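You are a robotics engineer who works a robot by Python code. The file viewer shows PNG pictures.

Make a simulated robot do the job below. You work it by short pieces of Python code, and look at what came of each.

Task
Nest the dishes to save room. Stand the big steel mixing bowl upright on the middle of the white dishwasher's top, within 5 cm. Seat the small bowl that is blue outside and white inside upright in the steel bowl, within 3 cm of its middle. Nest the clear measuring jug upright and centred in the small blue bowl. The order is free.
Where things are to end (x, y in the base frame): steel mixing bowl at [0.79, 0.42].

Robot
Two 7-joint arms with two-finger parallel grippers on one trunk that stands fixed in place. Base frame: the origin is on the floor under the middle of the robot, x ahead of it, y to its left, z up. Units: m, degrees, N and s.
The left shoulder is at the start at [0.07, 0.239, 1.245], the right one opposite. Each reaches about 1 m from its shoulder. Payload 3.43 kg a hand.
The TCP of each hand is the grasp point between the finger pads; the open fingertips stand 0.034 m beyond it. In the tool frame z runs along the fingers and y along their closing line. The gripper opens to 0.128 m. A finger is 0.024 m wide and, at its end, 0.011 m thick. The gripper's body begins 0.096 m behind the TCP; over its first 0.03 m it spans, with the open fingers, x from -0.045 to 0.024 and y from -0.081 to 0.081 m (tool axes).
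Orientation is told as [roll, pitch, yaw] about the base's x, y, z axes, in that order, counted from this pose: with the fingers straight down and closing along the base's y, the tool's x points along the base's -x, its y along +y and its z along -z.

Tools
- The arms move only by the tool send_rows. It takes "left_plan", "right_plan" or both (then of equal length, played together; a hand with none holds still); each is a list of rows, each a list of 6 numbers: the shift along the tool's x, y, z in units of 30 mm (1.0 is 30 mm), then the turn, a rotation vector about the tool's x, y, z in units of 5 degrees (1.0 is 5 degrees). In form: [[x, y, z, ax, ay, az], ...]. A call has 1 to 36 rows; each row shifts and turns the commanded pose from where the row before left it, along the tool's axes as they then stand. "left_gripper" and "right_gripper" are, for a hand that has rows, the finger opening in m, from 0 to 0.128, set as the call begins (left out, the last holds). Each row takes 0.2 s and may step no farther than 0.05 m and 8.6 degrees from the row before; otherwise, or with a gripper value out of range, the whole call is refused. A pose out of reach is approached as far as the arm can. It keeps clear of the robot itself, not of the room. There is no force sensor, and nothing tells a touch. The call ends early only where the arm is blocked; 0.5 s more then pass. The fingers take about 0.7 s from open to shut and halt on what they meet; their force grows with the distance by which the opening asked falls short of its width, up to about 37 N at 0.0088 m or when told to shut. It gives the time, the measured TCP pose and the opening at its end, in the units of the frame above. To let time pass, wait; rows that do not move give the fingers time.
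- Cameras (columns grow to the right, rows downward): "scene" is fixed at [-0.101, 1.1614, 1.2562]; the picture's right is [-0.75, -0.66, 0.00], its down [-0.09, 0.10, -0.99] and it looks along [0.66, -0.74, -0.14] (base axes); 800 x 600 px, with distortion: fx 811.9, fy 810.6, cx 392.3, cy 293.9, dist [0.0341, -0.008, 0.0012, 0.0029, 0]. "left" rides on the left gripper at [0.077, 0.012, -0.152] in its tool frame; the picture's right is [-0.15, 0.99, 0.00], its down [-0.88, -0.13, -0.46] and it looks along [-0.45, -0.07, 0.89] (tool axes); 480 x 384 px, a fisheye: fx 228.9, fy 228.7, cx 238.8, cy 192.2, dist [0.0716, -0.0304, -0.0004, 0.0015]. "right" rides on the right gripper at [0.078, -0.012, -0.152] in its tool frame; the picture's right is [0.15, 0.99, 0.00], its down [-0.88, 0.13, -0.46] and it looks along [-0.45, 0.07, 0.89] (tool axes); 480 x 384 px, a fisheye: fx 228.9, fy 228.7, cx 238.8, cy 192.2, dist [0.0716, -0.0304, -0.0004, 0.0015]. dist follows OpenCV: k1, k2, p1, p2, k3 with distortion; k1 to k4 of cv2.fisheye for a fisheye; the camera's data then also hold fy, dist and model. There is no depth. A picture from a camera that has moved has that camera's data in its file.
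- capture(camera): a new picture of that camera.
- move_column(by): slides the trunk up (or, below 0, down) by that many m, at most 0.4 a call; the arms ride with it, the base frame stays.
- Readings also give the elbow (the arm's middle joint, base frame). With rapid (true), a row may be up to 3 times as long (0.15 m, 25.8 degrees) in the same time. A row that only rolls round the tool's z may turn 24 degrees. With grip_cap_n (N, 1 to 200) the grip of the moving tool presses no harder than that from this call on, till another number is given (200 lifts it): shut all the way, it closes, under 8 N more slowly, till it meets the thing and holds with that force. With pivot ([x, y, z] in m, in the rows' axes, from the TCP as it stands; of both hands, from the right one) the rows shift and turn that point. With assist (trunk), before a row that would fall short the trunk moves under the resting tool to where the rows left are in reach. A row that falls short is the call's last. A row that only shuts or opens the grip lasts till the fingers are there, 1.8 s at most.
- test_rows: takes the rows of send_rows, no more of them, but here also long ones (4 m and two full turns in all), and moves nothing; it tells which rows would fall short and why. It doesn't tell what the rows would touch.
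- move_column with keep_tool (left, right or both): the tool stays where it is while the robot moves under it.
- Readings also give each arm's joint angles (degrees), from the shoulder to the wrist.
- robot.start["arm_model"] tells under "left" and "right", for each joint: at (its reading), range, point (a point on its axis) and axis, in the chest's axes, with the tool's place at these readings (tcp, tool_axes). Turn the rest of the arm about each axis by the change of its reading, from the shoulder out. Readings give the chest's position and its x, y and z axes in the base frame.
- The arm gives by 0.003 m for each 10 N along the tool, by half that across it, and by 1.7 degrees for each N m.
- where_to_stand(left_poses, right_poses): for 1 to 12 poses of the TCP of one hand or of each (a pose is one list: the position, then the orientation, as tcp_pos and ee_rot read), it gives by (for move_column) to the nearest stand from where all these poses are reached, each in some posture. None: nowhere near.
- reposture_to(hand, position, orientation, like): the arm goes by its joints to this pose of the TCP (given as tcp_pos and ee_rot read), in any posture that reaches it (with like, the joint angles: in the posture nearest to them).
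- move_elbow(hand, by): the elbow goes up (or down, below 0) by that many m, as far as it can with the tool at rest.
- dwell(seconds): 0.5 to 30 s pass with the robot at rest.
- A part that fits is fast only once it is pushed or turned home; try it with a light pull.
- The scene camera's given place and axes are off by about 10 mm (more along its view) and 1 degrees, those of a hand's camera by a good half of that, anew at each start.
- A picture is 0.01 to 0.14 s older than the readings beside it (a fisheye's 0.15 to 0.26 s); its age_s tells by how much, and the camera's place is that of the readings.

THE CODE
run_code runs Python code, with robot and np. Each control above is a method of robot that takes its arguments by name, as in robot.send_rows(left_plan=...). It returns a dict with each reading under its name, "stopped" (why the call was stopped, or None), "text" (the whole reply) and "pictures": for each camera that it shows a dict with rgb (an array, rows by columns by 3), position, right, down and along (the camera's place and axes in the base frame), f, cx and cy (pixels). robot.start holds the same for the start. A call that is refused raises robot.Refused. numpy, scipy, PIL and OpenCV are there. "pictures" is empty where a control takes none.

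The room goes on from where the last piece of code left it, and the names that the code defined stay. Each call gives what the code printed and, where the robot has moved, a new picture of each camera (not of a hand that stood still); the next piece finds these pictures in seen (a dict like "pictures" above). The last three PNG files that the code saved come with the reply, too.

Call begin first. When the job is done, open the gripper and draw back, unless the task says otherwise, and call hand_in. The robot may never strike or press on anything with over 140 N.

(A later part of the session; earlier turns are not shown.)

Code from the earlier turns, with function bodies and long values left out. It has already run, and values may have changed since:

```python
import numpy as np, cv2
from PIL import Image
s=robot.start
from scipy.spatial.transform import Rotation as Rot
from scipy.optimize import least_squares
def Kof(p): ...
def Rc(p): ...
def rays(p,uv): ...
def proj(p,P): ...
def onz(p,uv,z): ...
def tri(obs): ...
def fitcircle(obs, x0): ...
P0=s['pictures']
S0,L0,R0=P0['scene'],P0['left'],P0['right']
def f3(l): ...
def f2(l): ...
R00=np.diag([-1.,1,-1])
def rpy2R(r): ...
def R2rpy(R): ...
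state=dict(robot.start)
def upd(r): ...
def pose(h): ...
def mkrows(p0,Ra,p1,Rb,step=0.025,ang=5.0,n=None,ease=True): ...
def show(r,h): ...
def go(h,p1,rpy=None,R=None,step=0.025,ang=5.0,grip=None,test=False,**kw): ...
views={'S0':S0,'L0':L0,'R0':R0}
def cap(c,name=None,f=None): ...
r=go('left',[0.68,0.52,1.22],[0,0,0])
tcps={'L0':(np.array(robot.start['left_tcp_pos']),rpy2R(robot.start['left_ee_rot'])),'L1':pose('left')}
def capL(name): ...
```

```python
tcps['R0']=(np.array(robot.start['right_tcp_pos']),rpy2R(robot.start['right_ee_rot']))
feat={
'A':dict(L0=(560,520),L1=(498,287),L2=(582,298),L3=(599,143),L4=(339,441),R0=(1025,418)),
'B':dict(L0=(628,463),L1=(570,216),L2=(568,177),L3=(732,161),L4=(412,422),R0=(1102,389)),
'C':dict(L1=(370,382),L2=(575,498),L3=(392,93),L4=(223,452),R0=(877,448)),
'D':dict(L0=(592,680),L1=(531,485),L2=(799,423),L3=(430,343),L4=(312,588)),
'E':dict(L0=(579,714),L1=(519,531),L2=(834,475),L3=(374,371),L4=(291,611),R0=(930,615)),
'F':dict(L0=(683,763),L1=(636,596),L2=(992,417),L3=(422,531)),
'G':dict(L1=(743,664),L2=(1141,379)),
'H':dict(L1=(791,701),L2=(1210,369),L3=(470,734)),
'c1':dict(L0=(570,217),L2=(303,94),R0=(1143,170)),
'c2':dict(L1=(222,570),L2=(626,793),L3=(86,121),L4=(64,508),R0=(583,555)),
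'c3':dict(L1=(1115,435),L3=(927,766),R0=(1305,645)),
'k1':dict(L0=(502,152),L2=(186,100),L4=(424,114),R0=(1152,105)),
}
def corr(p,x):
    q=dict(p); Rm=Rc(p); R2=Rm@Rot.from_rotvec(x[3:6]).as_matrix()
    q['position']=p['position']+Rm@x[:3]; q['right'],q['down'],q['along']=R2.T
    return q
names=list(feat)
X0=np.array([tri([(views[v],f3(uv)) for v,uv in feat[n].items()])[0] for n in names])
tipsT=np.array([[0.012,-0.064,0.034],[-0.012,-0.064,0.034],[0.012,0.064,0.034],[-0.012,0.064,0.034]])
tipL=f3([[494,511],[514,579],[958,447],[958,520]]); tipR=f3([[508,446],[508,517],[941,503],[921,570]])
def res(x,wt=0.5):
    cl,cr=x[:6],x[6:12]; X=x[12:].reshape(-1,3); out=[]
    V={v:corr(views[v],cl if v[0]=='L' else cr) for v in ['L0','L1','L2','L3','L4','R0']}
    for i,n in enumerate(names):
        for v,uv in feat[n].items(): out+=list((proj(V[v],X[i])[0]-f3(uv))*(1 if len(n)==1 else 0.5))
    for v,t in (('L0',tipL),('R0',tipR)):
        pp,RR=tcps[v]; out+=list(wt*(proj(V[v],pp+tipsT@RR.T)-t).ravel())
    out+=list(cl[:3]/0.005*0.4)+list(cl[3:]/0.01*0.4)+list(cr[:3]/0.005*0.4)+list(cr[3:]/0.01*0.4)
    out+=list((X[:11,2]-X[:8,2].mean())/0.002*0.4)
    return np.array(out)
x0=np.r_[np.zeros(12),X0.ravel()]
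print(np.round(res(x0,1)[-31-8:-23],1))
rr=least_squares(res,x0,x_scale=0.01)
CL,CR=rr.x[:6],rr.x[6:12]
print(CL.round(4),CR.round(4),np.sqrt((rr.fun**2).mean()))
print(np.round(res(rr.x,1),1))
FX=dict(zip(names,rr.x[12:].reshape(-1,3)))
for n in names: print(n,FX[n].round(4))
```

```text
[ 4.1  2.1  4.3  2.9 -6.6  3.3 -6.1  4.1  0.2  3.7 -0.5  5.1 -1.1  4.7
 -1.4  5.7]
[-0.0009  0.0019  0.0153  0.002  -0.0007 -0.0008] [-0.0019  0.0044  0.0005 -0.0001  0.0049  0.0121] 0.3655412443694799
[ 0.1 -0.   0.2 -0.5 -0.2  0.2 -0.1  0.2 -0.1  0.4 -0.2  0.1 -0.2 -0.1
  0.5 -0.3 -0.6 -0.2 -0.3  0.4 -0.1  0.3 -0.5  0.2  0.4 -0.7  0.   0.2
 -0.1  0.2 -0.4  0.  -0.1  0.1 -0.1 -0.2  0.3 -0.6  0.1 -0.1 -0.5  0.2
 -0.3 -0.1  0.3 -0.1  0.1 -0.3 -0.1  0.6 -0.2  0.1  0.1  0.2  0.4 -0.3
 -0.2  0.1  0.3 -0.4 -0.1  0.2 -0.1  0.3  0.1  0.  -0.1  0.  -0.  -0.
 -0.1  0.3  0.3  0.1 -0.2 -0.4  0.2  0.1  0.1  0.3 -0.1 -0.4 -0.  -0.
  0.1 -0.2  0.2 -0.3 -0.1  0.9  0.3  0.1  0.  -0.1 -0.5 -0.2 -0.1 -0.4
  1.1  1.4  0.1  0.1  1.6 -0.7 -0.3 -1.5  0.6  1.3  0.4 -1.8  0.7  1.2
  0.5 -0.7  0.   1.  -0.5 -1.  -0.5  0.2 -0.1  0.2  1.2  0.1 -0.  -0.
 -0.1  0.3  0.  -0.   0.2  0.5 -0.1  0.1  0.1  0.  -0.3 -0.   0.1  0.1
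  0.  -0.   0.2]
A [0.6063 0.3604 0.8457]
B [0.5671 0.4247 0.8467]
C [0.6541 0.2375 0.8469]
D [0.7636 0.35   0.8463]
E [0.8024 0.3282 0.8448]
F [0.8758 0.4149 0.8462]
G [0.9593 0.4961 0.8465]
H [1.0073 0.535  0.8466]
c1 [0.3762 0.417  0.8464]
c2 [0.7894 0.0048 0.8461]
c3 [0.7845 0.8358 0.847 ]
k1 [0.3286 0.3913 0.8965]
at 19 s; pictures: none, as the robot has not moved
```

```python
CS=np.zeros(6)
def V(n): return corr(views[n],{'L':CL,'R':CR,'S':CS}[n[0]])
def circ(x,n=360):
    t=np.linspace(0,2*np.pi,n,endpoint=False)
    return np.c_[x[0]+x[3]*np.cos(t),x[1]+x[3]*np.sin(t),np.full_like(t,x[2])]
def curve_res(q,uv):
    a=q; b=np.roll(q,-1,0); ab=b-a; L2=(ab**2).sum(1); out=[]
    for w in np.asarray(uv,float):
        t=np.clip(((w-a)*ab).sum(1)/L2,0,1); e=w-(a+t[:,None]*ab); d=np.linalg.norm(e,axis=1); i=d.argmin()
        out.append(d[i]*np.sign(e[i,0]*ab[i,1]-e[i,1]*ab[i,0]))
    return out
def fitc(obs,x0,fixz=None):
    def rs(x):
        if fixz is not None: x=np.r_[x[:2],fixz,x[3]]
        return np.concatenate([curve_res(proj(V(v),circ(x)),uv) for v,uv in obs])
    r=least_squares(rs,x0,x_scale=0.01)
    if fixz is not None: r.x[2]=fixz
    return r.x.round(4),np.round(r.fun,1)
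steel_obs=[('L0',f3([[698,130],[1213,190],[970,429],[760,325],[1160,335],[735,5],[1150,5],[860,407]])),
 ('L4',f3([[492,320],[1002,310],[745,66],[760,573],[560,150],[935,145],[570,500],[940,480]])),
 ('L1',f3([[945,40],[790,3],[1085,3]])),
 ('L3',f3([[1180,250],[1195,90],[1215,420],[1360,531],[1270,497]]))]
print('steel rim',fitc(steel_obs,[0.39,0.65,1.03,0.14]))
steelb=[('L0',f3([[826,175],[1000,195],[930,270],[905,92]])),('L4',f3([[660,310],[824,312],[742,227],[742,397]])),('L3',f3([[1306,250],[1240,333],[1220,137]]))]
print('steel bottom',fitc(steelb,[0.39,0.65,0.91,0.055]))
blue_obs=[('L0',f3([[807,650],[992,620],[885,717],[910,556],[840,587],[960,690]])),
 ('L1',f3([[771,395],[880,289],[985,395],[870,502],[805,320],[800,472],[955,322]])),
 ('L2',f3([[1000,118],[1108,20],[900,80],[1075,88],[846,5]])),
 ('L3',f3([[681,595],[933,585],[805,703],[810,478],[720,512],[895,672],[722,675]])),
 ('L4',f3([[650,685],[575,749],[560,609],[510,722]]))]
print('blue rim',fitc(blue_obs,[0.73,0.63,0.92,0.075]))
blueb=[('L1',f3([[818,383],[907,382],[862,338],[862,428]])),('L3',f3([[747,556],[851,553],[798,509],[798,603]])),('L2',f3([[950,70],[1001,20],[890,10]]))]
print('blue bottom',fitc(blueb,[0.73,0.63,0.86,0.03]))
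jugb=[('L2',f3([[693,672],[802,668],[745,628],[748,715]])),('L3',f3([[150,262],[234,258],[190,202],[193,318]])),('R0',f3([[708,612],[798,612],[752,573],[755,650]]))]
print('jug bottom',fitc(jugb,[0.8,0.14,0.85,0.04]))
for v in ['R0','L2','L3','L4']:
    pass
def crop(n,box,f=6,name=None,stretch=True,curves=None):
    a=views[n]['rgb'][box[1]:box[3],box[0]:box[2]].astype(float)
    if stretch:
        lo,hi=np.percentile(a,1),np.percentile(a,99.5); a=np.clip((a-lo)/(hi-lo),0,1)*255
    im=np.array(Image.fromarray(a.astype(np.uint8)).resize((a.shape[1]*f,a.shape[0]*f),Image.BICUBIC))
    for C in (curves or []):
        for q in (proj(V(n),C)-box[:2]+0.5)*f-0.5:
            cv2.circle(im,(int(round(q[0])),int(round(q[1]))),1,(255,0,0),-1)
    Image.fromarray(im).save((name or n+'_c')+'.png')
crop('R0',(210,170,310,260),10)
crop('L4',(0,160,90,250),10)
crop('S0',(200,310,520,600),5)
```

```text
steel rim (array([0.3887, 0.6444, 1.0332, 0.1306]), array([ 0.6,  0.1, -0. , -0.7,  0.8,  0.1, -0.3, -1.3,  0.5, -0.3, -0.2,
       -1.5,  1. , -0.8,  0.1,  0. , -1.3, -1. , -0.3,  0.4, -0. ,  0.6,
        1.1,  1.9]))
steel bottom (array([0.3895, 0.6454, 0.912 , 0.0564]), array([-0.2,  0.2, -0.4, -0.3,  1.2,  0.7, -0.2, -0.6, -0.2,  0.1, -0.3]))
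blue rim (array([0.7193, 0.6177, 0.9134, 0.0737]), array([-0.3, -0.3, -0.1, -0.2,  0.7, -0.3,  0.1,  0.5,  0.2,  0. ,  0.2,
       -0.1,  1.2, -0.3, -0.8,  0.2,  0.3,  0.3,  0.2, -0.3,  0.1, -1. ,
       -1. , -1.4,  1.1,  0.3,  0.1,  0.2,  0.9]))
blue bottom (array([0.7192, 0.6174, 0.8559, 0.0342]), array([-0.1,  0.4,  0.3, -0.4,  0.6, -0.5, -0.2,  0.3, -0.3, -0.3,  0.1]))
jug bottom (array([0.8246, 0.1618, 0.8418, 0.041 ]), array([-0.1, -0.7,  0.2, -0. ,  0.2,  0.2, -0.1,  0.3,  0. , -0.2, -0.1,
        0.3]))
at 19 s; pictures: R0_c.png, L4_c.png, S0_c.png
```

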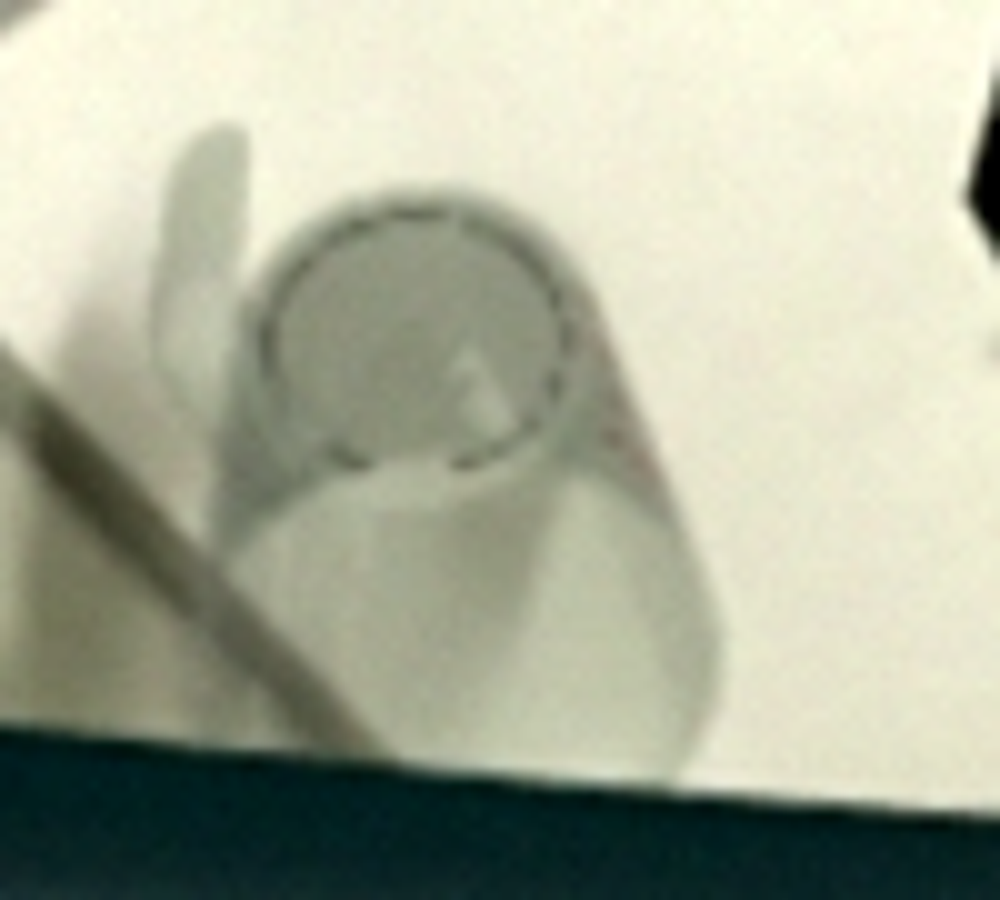

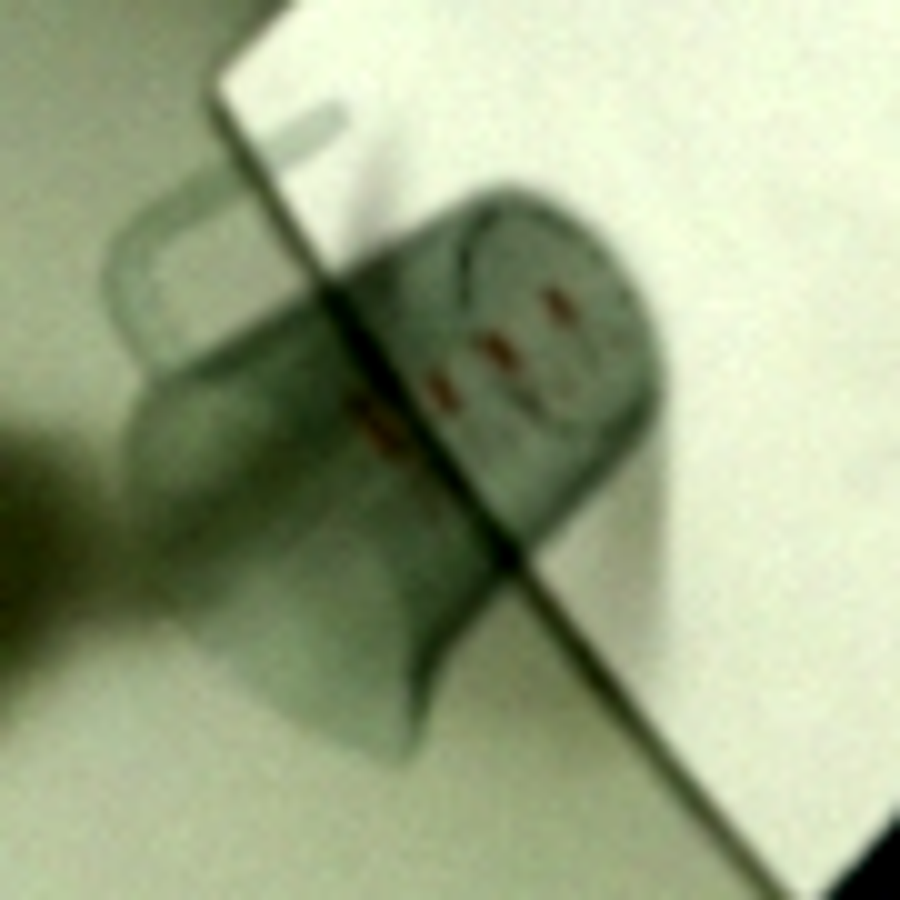

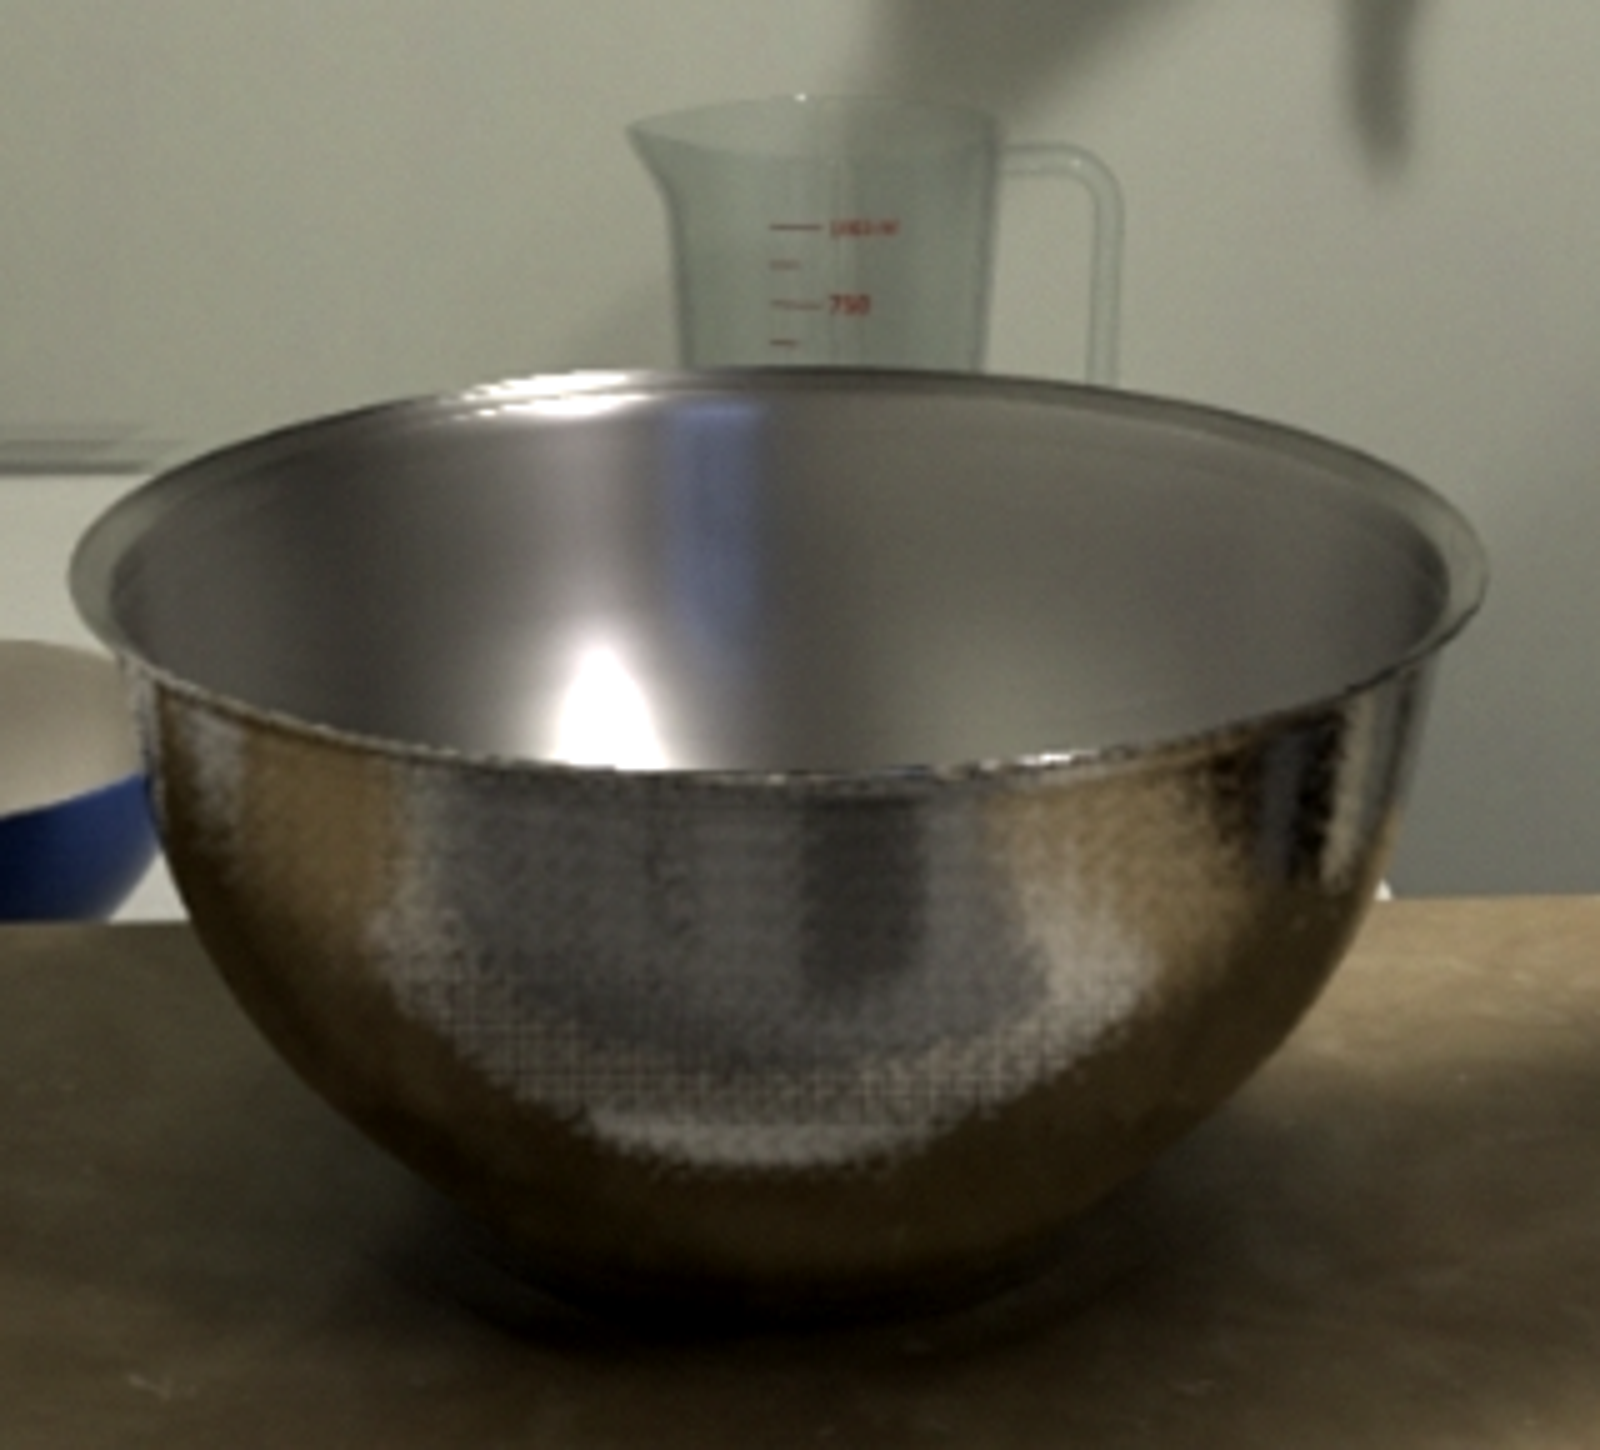

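```python
def fc(l,box,f): return (np.array(l,float)+0.5)/f-0.5+np.array(box[:2])
bx=(200,310)
S_steel=fc([[69,578],[1490,575],[760,366],[800,783],[400,752],[1200,738],[350,412],[1200,405],[180,690],[1400,665]],bx,5)
S_blue=f2([[230,925],[370,876],[340,954],[280,891],[430,941]])
steel=np.array([0.3890,0.6448,1.0332,0.1306]); blue=np.array([0.7193,0.6177,0.9134,0.0737])
crop('S0',(300,180,440,270),10,'a'); crop('S0',(450,170,560,240),10,'b')
# predicted fingertip corners with the uncorrected scene camera
for h,(pp,RR) in (('L',tcps['L0']),('R',tcps['R0'])):
    for y in (0.075,0.064,-0.064,-0.075):
        for x in (0.012,-0.012):
            q=proj(S0,pp+RR@np.array([x,y,0.034]))[0]
            print(h,x,y,((q-((300,180) if h=='L' else (450,170))+0.5)*10).round())
```

```text
L 0.012 0.075 [437. 759.]
L -0.012 0.075 [271. 745.]
L 0.012 0.064 [514. 751.]
L -0.012 0.064 [348. 738.]
L 0.012 -0.064 [1306.  675.]
L -0.012 -0.064 [1143.  664.]
L 0.012 -0.075 [1366.  669.]
L -0.012 -0.075 [1204.  658.]
R 0.012 0.075 [449. 541.]
R -0.012 0.075 [314. 536.]
R 0.012 0.064 [492. 538.]
R -0.012 0.064 [357. 533.]
R 0.012 -0.064 [950. 506.]
R -0.012 -0.064 [819. 502.]
R 0.012 -0.075 [986. 503.]
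R -0.012 -0.075 [856. 499.]
at 19 s; pictures: a.png, b.png
```

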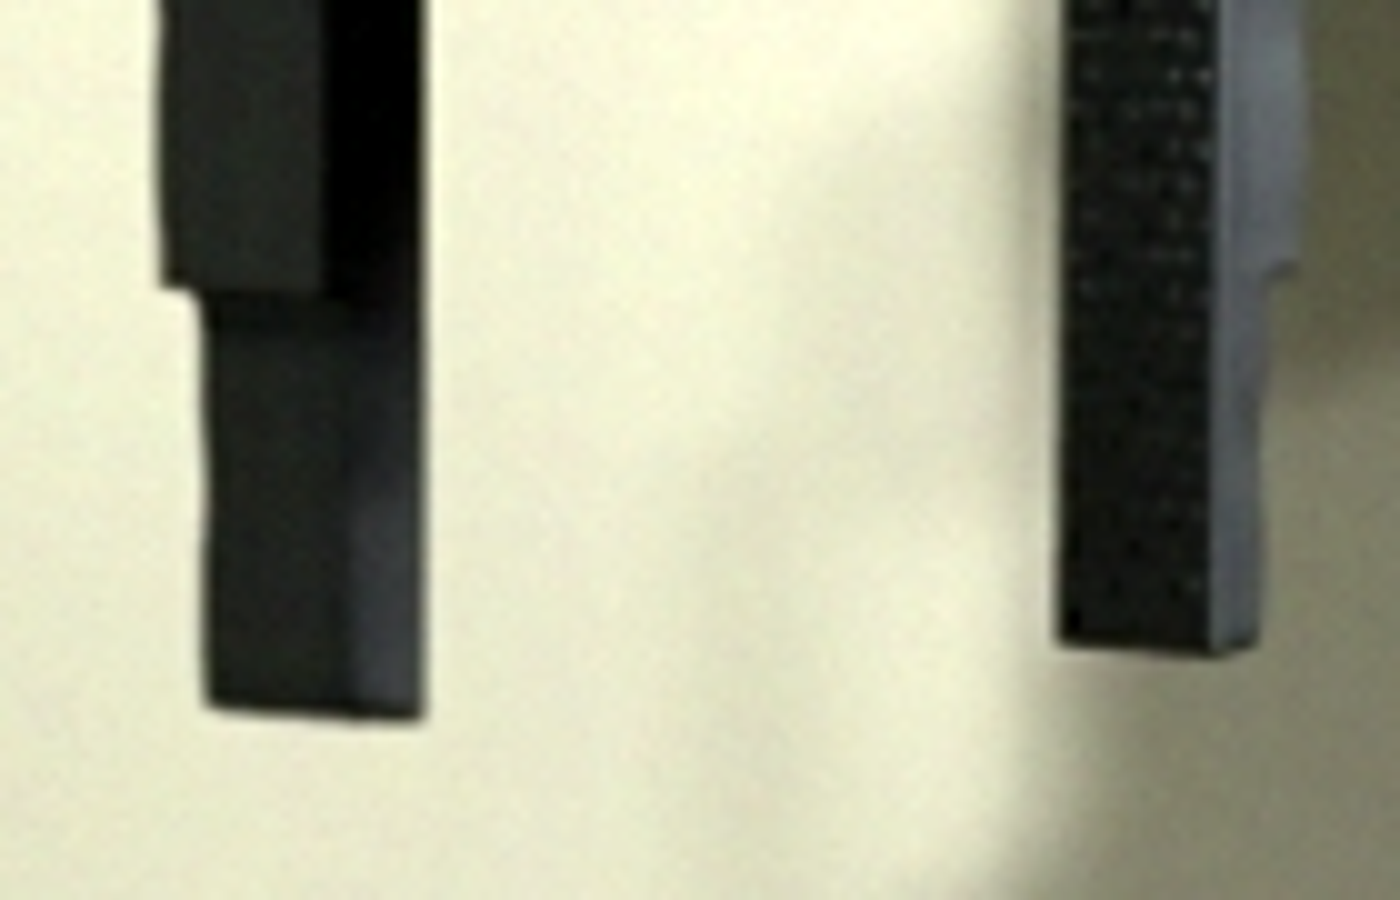

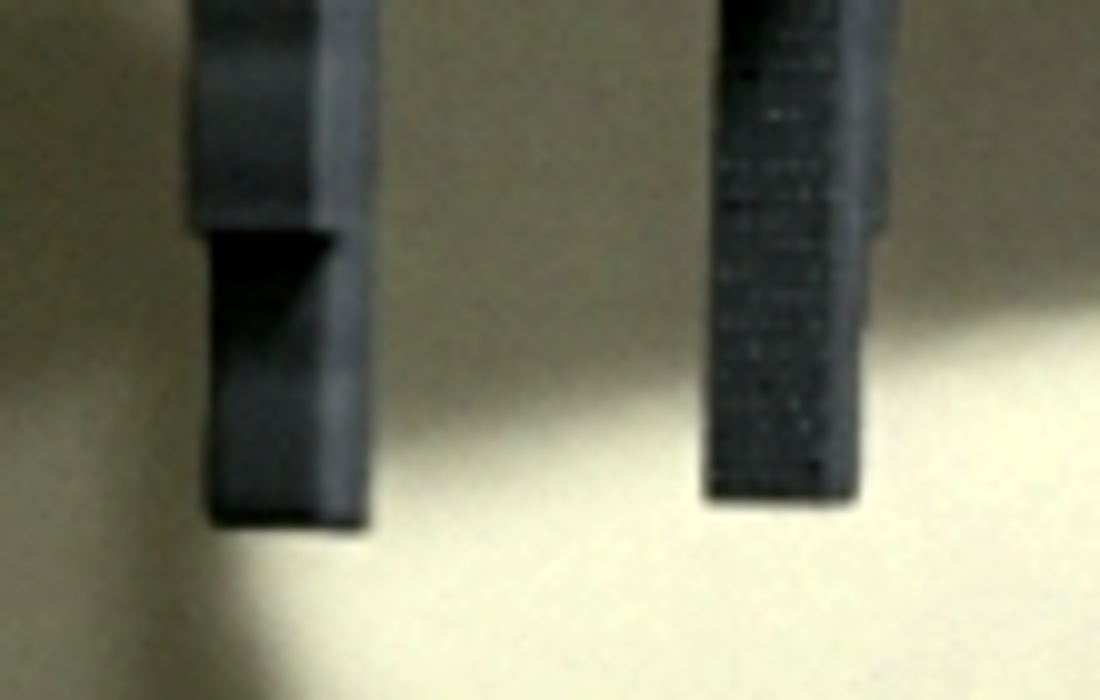

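```python
sp=[]
pp,RR=tcps['L0']
for t,uv in (([0.012,0.064,0.034],(425,722)),([-0.012,-0.064,0.034],(1058,644)),([0.012,-0.064,0.034],(1212,657))):
    sp.append((pp+RR@np.array(t),fc(uv,(300,180),10)))
pp,RR=tcps['R0']
for t,uv in (([0.012,0.064,0.034],(368,530)),([-0.012,-0.064,0.034],(704,500))):
    sp.append((pp+RR@np.array(t),fc(uv,(450,170),10)))
def rs(x):
    p=corr(S0,x); out=[]
    for X,uv in sp: out+=list(proj(p,X)[0]-uv)
    out+=list(np.array(curve_res(proj(p,circ(steel)),S_steel))*0.5)
    out+=list(np.array(curve_res(proj(p,circ(blue)),S_blue))*0.5)
    out+=list(x[:3]/0.012*0.7)+list(x[3:]/0.02*0.7)
    return np.array(out)
r_=least_squares(rs,np.zeros(6),x_scale=0.01); CS=r_.x; print(CS.round(4),r_.fun.round(1))
Sc=V('S0')
print('steel',fitc(steel_obs+[('S0',S_steel)],steel))
print('blue',fitc(blue_obs+[('S0',S_blue)],blue))
print('counter corner',onz(Sc,f2([1090,979]),0.908))
# silhouette of steel bowl: lines tangent to the surface of revolution
sil=fc([[122,680],[140,760],[165,850],[190,920],[250,1010],[330,1110],[430,1200],[1440,660],[1420,760],[1385,870],[1330,980],[1250,1080],[1150,1170]],bx,5)
D=rays(Sc,sil); zs=np.arange(0.905,1.031,0.005)
for side in (slice(0,7),slice(7,13)):
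  prof=[]
  for z in zs:
    pts=Sc['position']+D[side]*((z-Sc['position'][2])/D[side][:,2])[:,None]
    # densify
    tt=np.linspace(0,len(pts)-1,200); px=np.interp(tt,range(len(pts)),pts[:,0]); py=np.interp(tt,range(len(pts)),pts[:,1])
    prof.append(np.hypot(px-steel[0],py-steel[1]).min())
  print([(round(z,3),round(r,4)) for z,r in zip(zs,prof)])
jt=[('S0',fc([[1003,132],[800,95],[830,165],[930,102],[930,157]],bx,5)),('R0',fc([[222,560],[400,456],[620,485],[722,640],[685,770]],(210,170),10)),('L4',fc([[122,470],[160,375],[150,575],[390,560],[270,410]],(0,160),10))]
print('jug top',fitc(jt,[0.823,0.163,1.01,0.055]))
print('spout',tri([(Sc,fc([627,128],bx,5)),(V('L4'),fc([405,765],(0,160),10)),(V('L3'),f3([57,420]))]))
print('handle end',tri([(V('R0'),fc([222,135],(210,170),10)),(V('L4'),fc([338,112],(0,160),10)),(V('L3'),f3([148,127])),(V('L2'),f3([625,725]))]))
```

```text
[ 0.0022  0.0081 -0.0317  0.0028  0.0094 -0.0089] [ 1.  -1.5 -1.3 -0.8 -1.  -1.   0.9  0.5 -0.4  0.6 -0.6 -0.8 -1.1  0.1
  0.2  0.5 -0.8 -1.1  0.   0.8 -1.2 -0.   0.1 -0.1 -0.1  0.1  0.5 -1.9
  0.1  0.3 -0.3]
steel (array([0.3888, 0.6445, 1.0341, 0.1309]), array([ 0.7,  0.7,  0.4, -0.5,  1.4,  0.3,  0.2, -1. ,  0.8,  0.1, -0. ,
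       -1. ,  1.2, -0.5,  0.5,  0.5, -1.2, -1. , -0. ,  0.1, -0.3,  0.5,
        1.6,  2.2, -1.1, -1. , -1.3, -0.7, -0.6,  0.1, -0.8, -1.3, -0.9,
        1.2]))
blue (array([0.7196, 0.6183, 0.9131, 0.074 ]), array([-0.4,  0. ,  0.1, -0.1,  0.6, -0. , -0. ,  0.5,  0.5,  0.2,  0.1,
       -0. ,  1.4, -0.2, -0.4,  0.1,  0.6,  0.2,  0.3, -0.1,  0.4, -1.1,
       -1.1, -1.2,  1.4,  0.5,  0.2,  0.2,  0.9, -1.6, -0.2,  0.6, -0.1,
       -0. ]))
counter corner [[0.33095472 0.39257695 0.908     ]]
[(np.float64(0.905), np.float64(0.0671)), (np.float64(0.91), np.float64(0.0672)), (np.float64(0.915), np.float64(0.0689)), (np.float64(0.92), np.float64(0.0722)), (np.float64(0.925), np.float64(0.0767)), (np.float64(0.93), np.float64(0.0812)), (np.float64(0.935), np.float64(0.0857)), (np.float64(0.94), np.float64(0.0902)), (np.float64(0.945), np.float64(0.0938)), (np.float64(0.95), np.float64(0.0972)), (np.float64(0.955), np.float64(0.1006)), (np.float64(0.96), np.float64(0.1039)), (np.float64(0.965), np.float64(0.1068)), (np.float64(0.97), np.float64(0.1097)), (np.float64(0.975), np.float64(0.1125)), (np.float64(0.98), np.float64(0.1141)), (np.float64(0.985), np.float64(0.1157)), (np.float64(0.99), np.float64(0.1169)), (np.float64(0.995), np.float64(0.1181)), (np.float64(1.0), np.float64(0.1193)), (np.float64(1.005), np.float64(0.1204)), (np.float64(1.01), np.float64(0.1214)), (np.float64(1.015), np.float64(0.1224)), (np.float64(1.02), np.float64(0.1237)), (np.float64(1.025), np.float64(0.1268)), (np.float64(1.03), np.float64(0.1317))]
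[(np.float64(0.905), np.float64(0.0726)), (np.float64(0.91), np.float64(0.071)), (np.float64(0.915), np.float64(0.071)), (np.float64(0.92), np.float64(0.0727)), (np.float64(0.925), np.float64(0.0759)), (np.float64(0.93), np.float64(0.0803)), (np.float64(0.935), np.float64(0.0849)), (np.float64(0.94), np.float64(0.0895)), (np.float64(0.945), np.float64(0.0941)), (np.float64(0.95), np.float64(0.0978)), (np.float64(0.955), np.float64(0.1012)), (np.float64(0.96), np.float64(0.1047)), (np.float64(0.965), np.float64(0.1077)), (np.float64(0.97), np.float64(0.1099)), (np.float64(0.975), np.float64(0.1121)), (np.float64(0.98), np.float64(0.1143)), (np.float64(0.985), np.float64(0.1159)), (np.float64(0.99), np.float64(0.1173)), (np.float64(0.995), np.float64(0.1187)), (np.float64(1.0), np.float64(0.1201)), (np.float64(1.005), np.float64(0.121)), (np.float64(1.01), np.float64(0.1219)), (np.float64(1.015), np.float64(0.1227)), (np.float64(1.02), np.float64(0.1236)), (np.float64(1.025), np.float64(0.1256)), (np.float64(1.03), np.float64(0.1295))]
jug top (array([0.823 , 0.1633, 0.9919, 0.06  ]), array([ 0.8, -0.8, -0.6, -0.5,  0.1, -0.2, -0.3, -0.4,  0.5,  0.3,  0.3,
       -0. , -0.2, -0.7, -0.2]))
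spout (array([0.87115756, 0.21666089, 0.99354339]), [array([ 0.2, -0.2]), array([ 0.4, -0. ]), array([-0.5, -0.1])])
handle end (array([0.75240317, 0.10125318, 0.87800881]), [array([-0.1,  0.2]), array([0.2, 0.1]), array([-0.3, -0.2]), array([-0.2, -0.3])])
at 19 s; pictures: none, as the robot has not moved
```

```python
ez=np.array([0,0,1.])
def rimR(phi,t,sgn=-1):
    u=np.array([np.cos(np.radians(phi)),np.sin(np.radians(phi)),0]); t=np.radians(t)
    z=-np.sin(t)*u-np.cos(t)*ez; y=sgn*(np.cos(t)*u-np.sin(t)*ez); x=np.cross(y,z)
    return np.stack([x,y,z],1),u
steel=np.array([0.3889,0.6446,1.0335,0.1308]); blue=np.array([0.7194,0.618,0.9132,0.074])
Rg,u=rimR(-138,18)
pg=np.r_[steel[:2],1.015]+0.1228*u
pre=pg-Rg[:,2]*0.10
pend=np.r_[0.79,0.42,1.015-0.062]+0.1228*u
print(pg,pre,pend,R2rpy(Rg))
def rowspath(h,wps):
    p0,Ra=pose(h); rows=[]
    for p1,Rb in wps:
        rows+=mkrows(p0,Ra,np.array(p1),Rb,step=0.05,ang=12,ease=False); p0,Ra=np.array(p1),Rb
    return rows
rows=rowspath('left',[(pre+[0,0,0.05],Rg),(pre,Rg),(pg,Rg),(pg+[0,0,0.07],Rg),(pend+[0,0,0.13],Rg),(pend,Rg)])
print(len(rows)); print(robot.test_rows(left_plan=rows)['text'])
print(robot.where_to_stand(left_poses=[[float(a) for a in np.r_[p,R2rpy(Rg)]] for p in (pre,pg,pend)])['text'])
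```

```text
[0.29764182 0.56243076 1.015     ] [0.27467738 0.54175349 1.11010565] [0.69874182 0.33783076 0.953     ] [ 1.80000000e+01  1.27222187e-14 -4.80000000e+01]
27
every row is in reach
by: -0.1
at 19 s; pictures: scene
```

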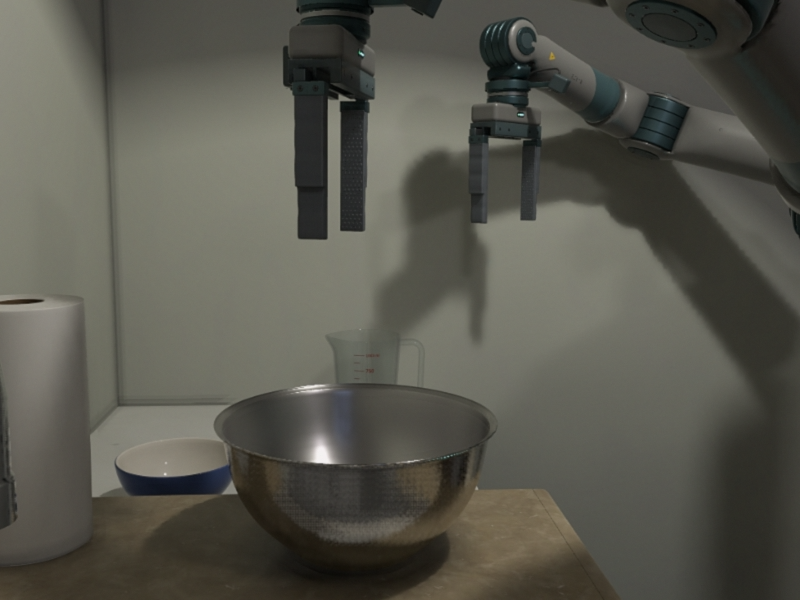

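```python
go('left',pre+[0,0,0.06],R=Rg,grip=0.055)
go('left',pre,R=Rg)
capL('L5'); cap('scene','S1');
```

```text
left t 22.7 pos [0.2731, 0.5419, 1.1706] rot [17.9, -0.1, -47.8] open 0.0553 elbow [-0.0987, 0.6138, 1.3782] q [58.6, 122.4, -40.0, 141.2, 100.8, -84.2, -20.8] stopped None
left t 23.9 pos [0.2772, 0.5431, 1.1168] rot [17.8, -0.1, -47.7] open 0.0553 elbow [-0.0909, 0.6181, 1.3645] q [59.2, 121.2, -50.8, 144.3, 91.6, -78.5, -17.6] stopped None
at 24 s; pictures: scene, left, L5.png, S1.png
```

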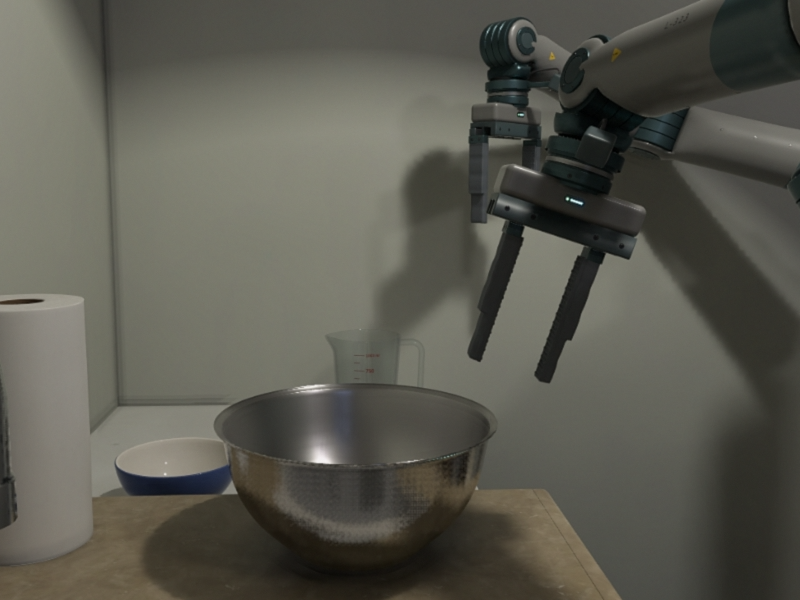

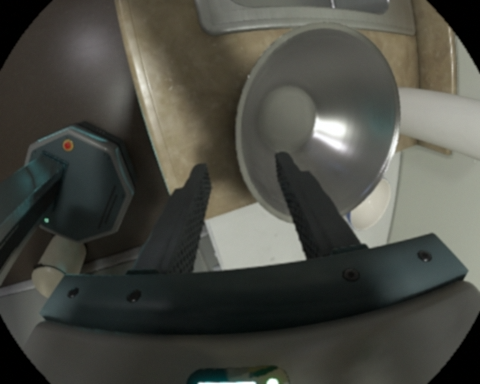

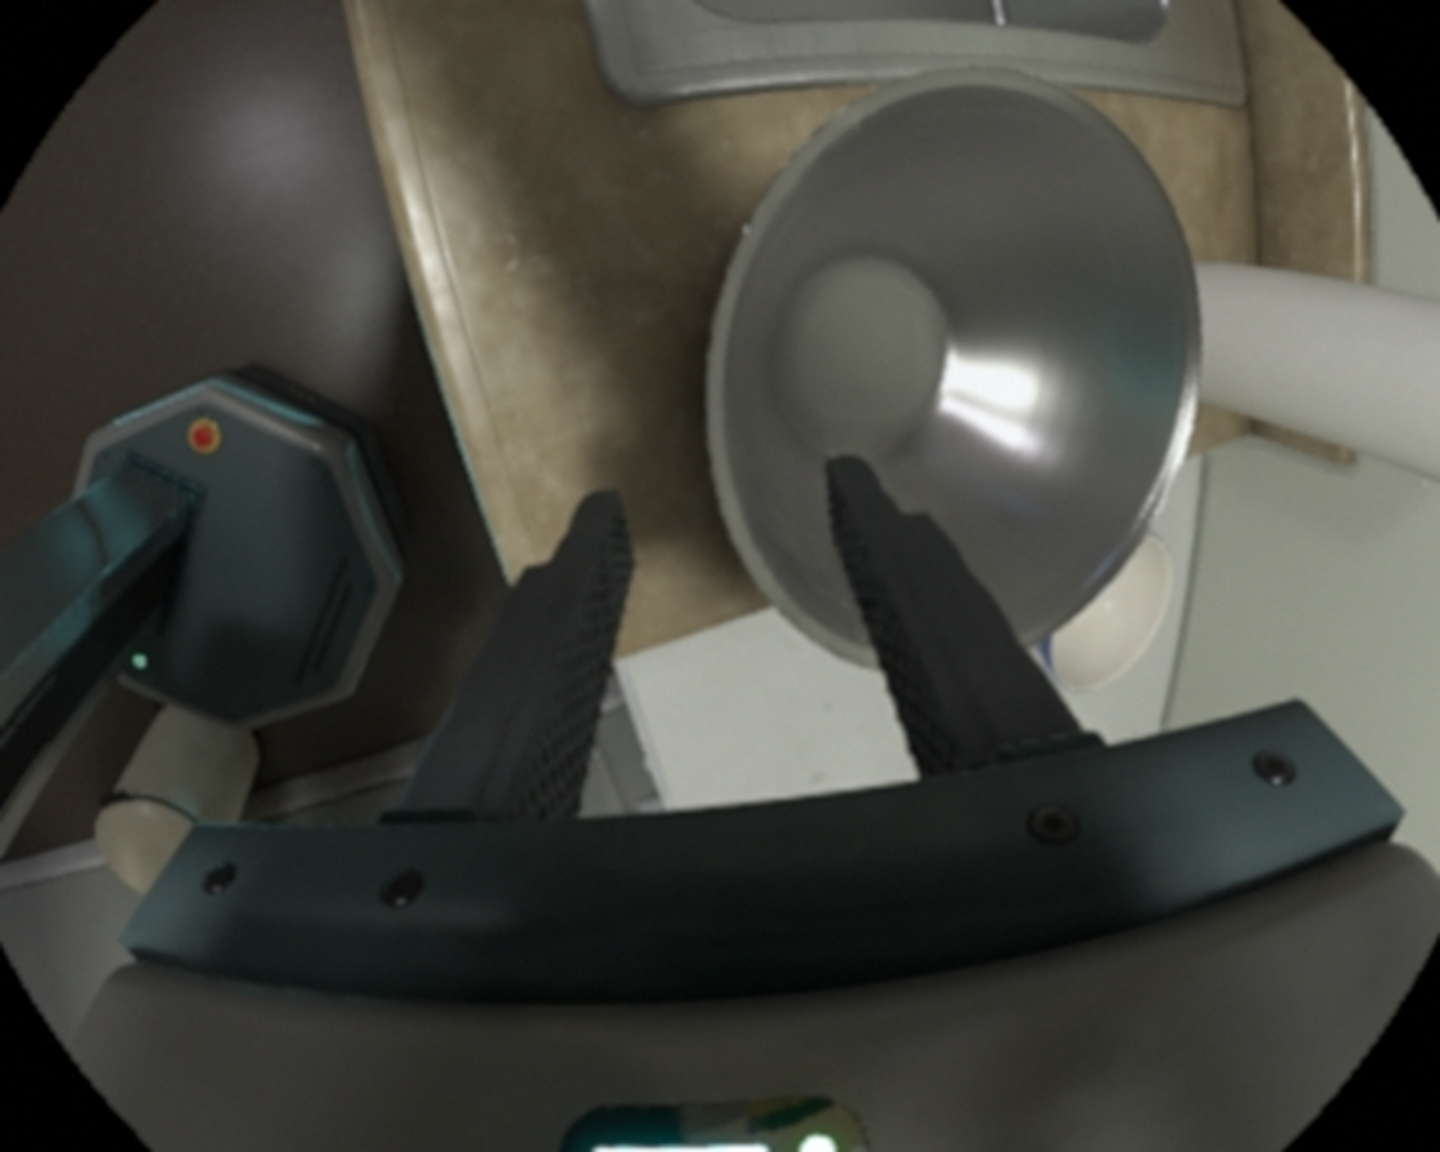

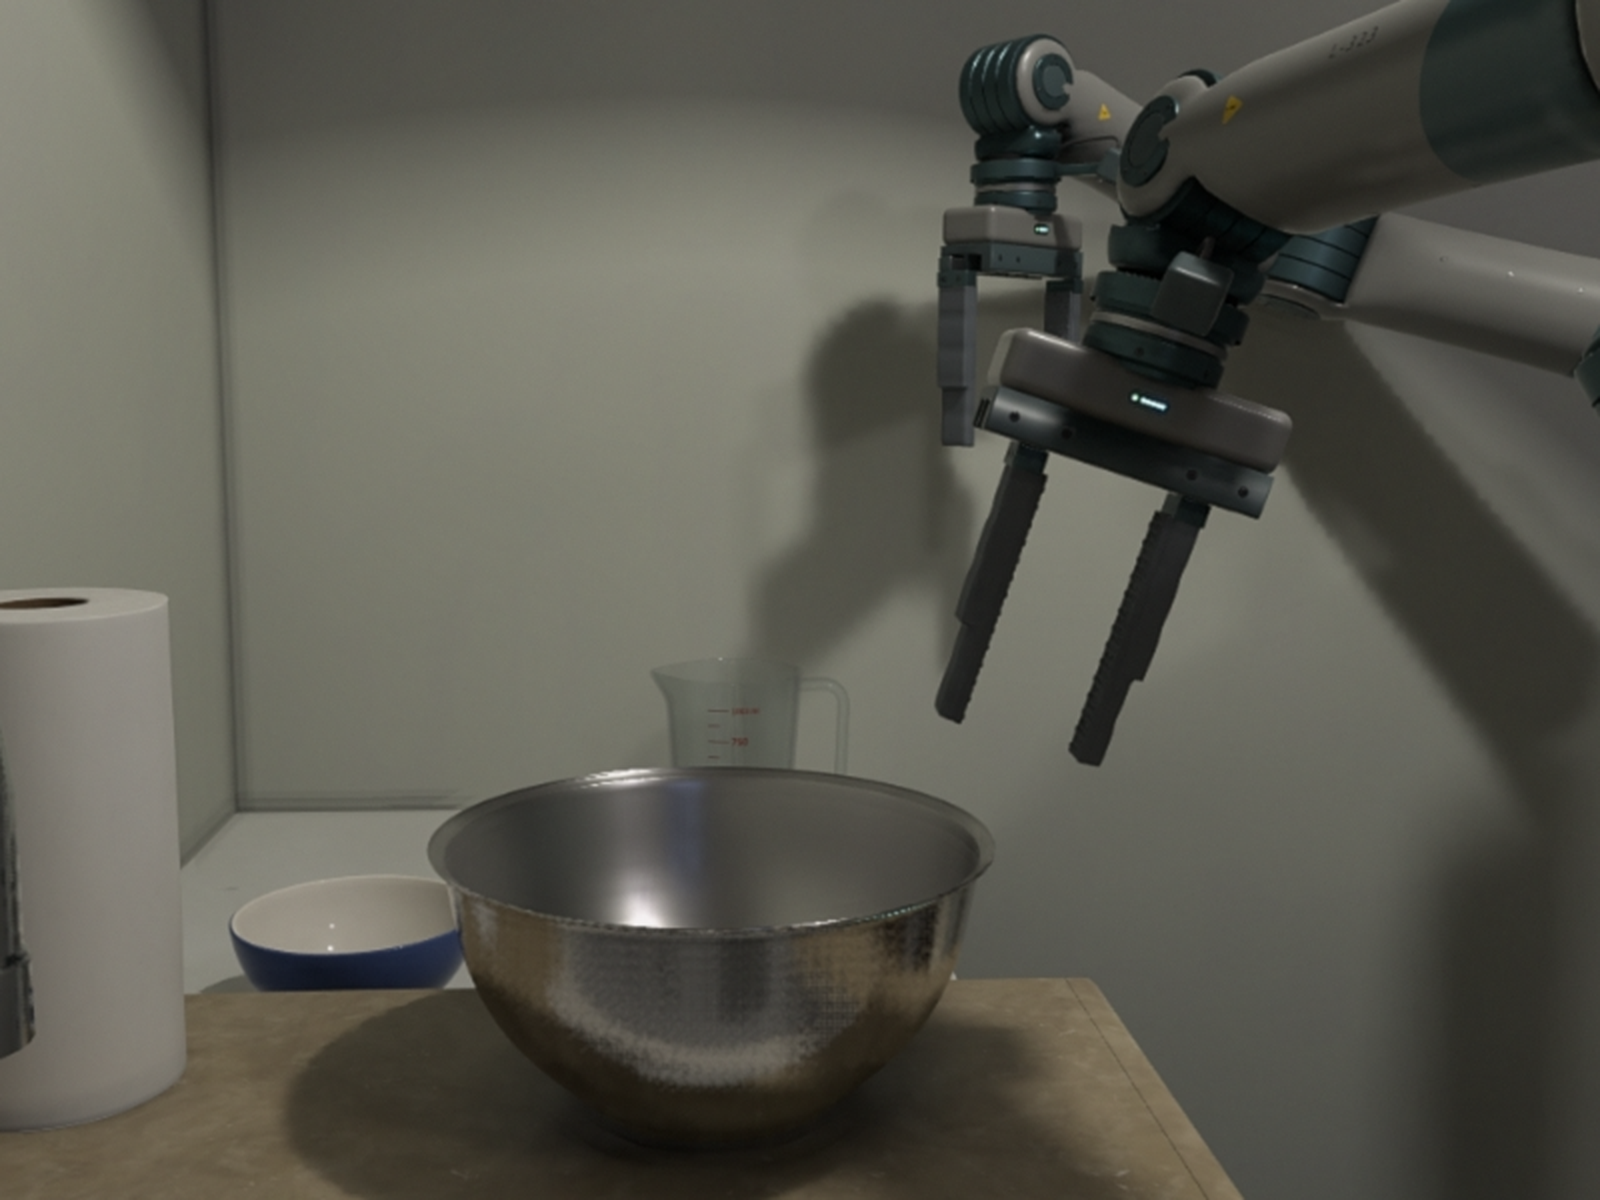

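```python
r=upd(robot.move_column(by=-0.1,keep_tool='left')); show(r,'left'); show(r,'right')
go('left',pre,R=Rg)
go('left',pg-Rg[:,2]*0.03,R=Rg,step=0.015)
go('left',pg,R=Rg,step=0.01)
capL('L6'); cap('scene','S2');
```

```text
left t 26.4 pos [0.2765, 0.542, 1.1177] rot [17.8, -0.1, -47.8] open 0.0553 elbow [-0.0903, 0.6148, 1.2862] q [56.7, 121.4, -30.2, 136.7, 106.9, -90.3, -22.4] stopped None
right t 26.4 pos [0.5918, 0.0953, 1.1325] rot [-0.1, 0.1, 0.0] open 0.1278 elbow [0.4841, -0.208, 1.2597] q [104.1, 0.2, -74.7, 73.4, -80.3, 108.4, -103.3] stopped None
left t 27.1 pos [0.2767, 0.5426, 1.1086] rot [17.8, -0.1, -48.2] open 0.0553 elbow [-0.0918, 0.6139, 1.2829] q [57.7, 121.6, -32.6, 137.4, 105.9, -89.2, -22.9] stopped None
left t 28.9 pos [0.2909, 0.5566, 1.0442] rot [18.0, 0.4, -48.2] open 0.0553 elbow [-0.084, 0.6213, 1.2712] q [57.9, 120.2, -45.4, 140.1, 95.0, -81.6, -21.1] stopped None
left t 30.5 pos [0.2986, 0.5614, 1.0155] rot [18.0, -0.1, -47.6] open 0.0553 elbow [-0.0761, 0.6287, 1.2603] q [57.7, 119.2, -50.7, 139.9, 90.6, -78.3, -20.0] stopped None
at 31 s; pictures: scene, right, left, L6.png, S2.png
```

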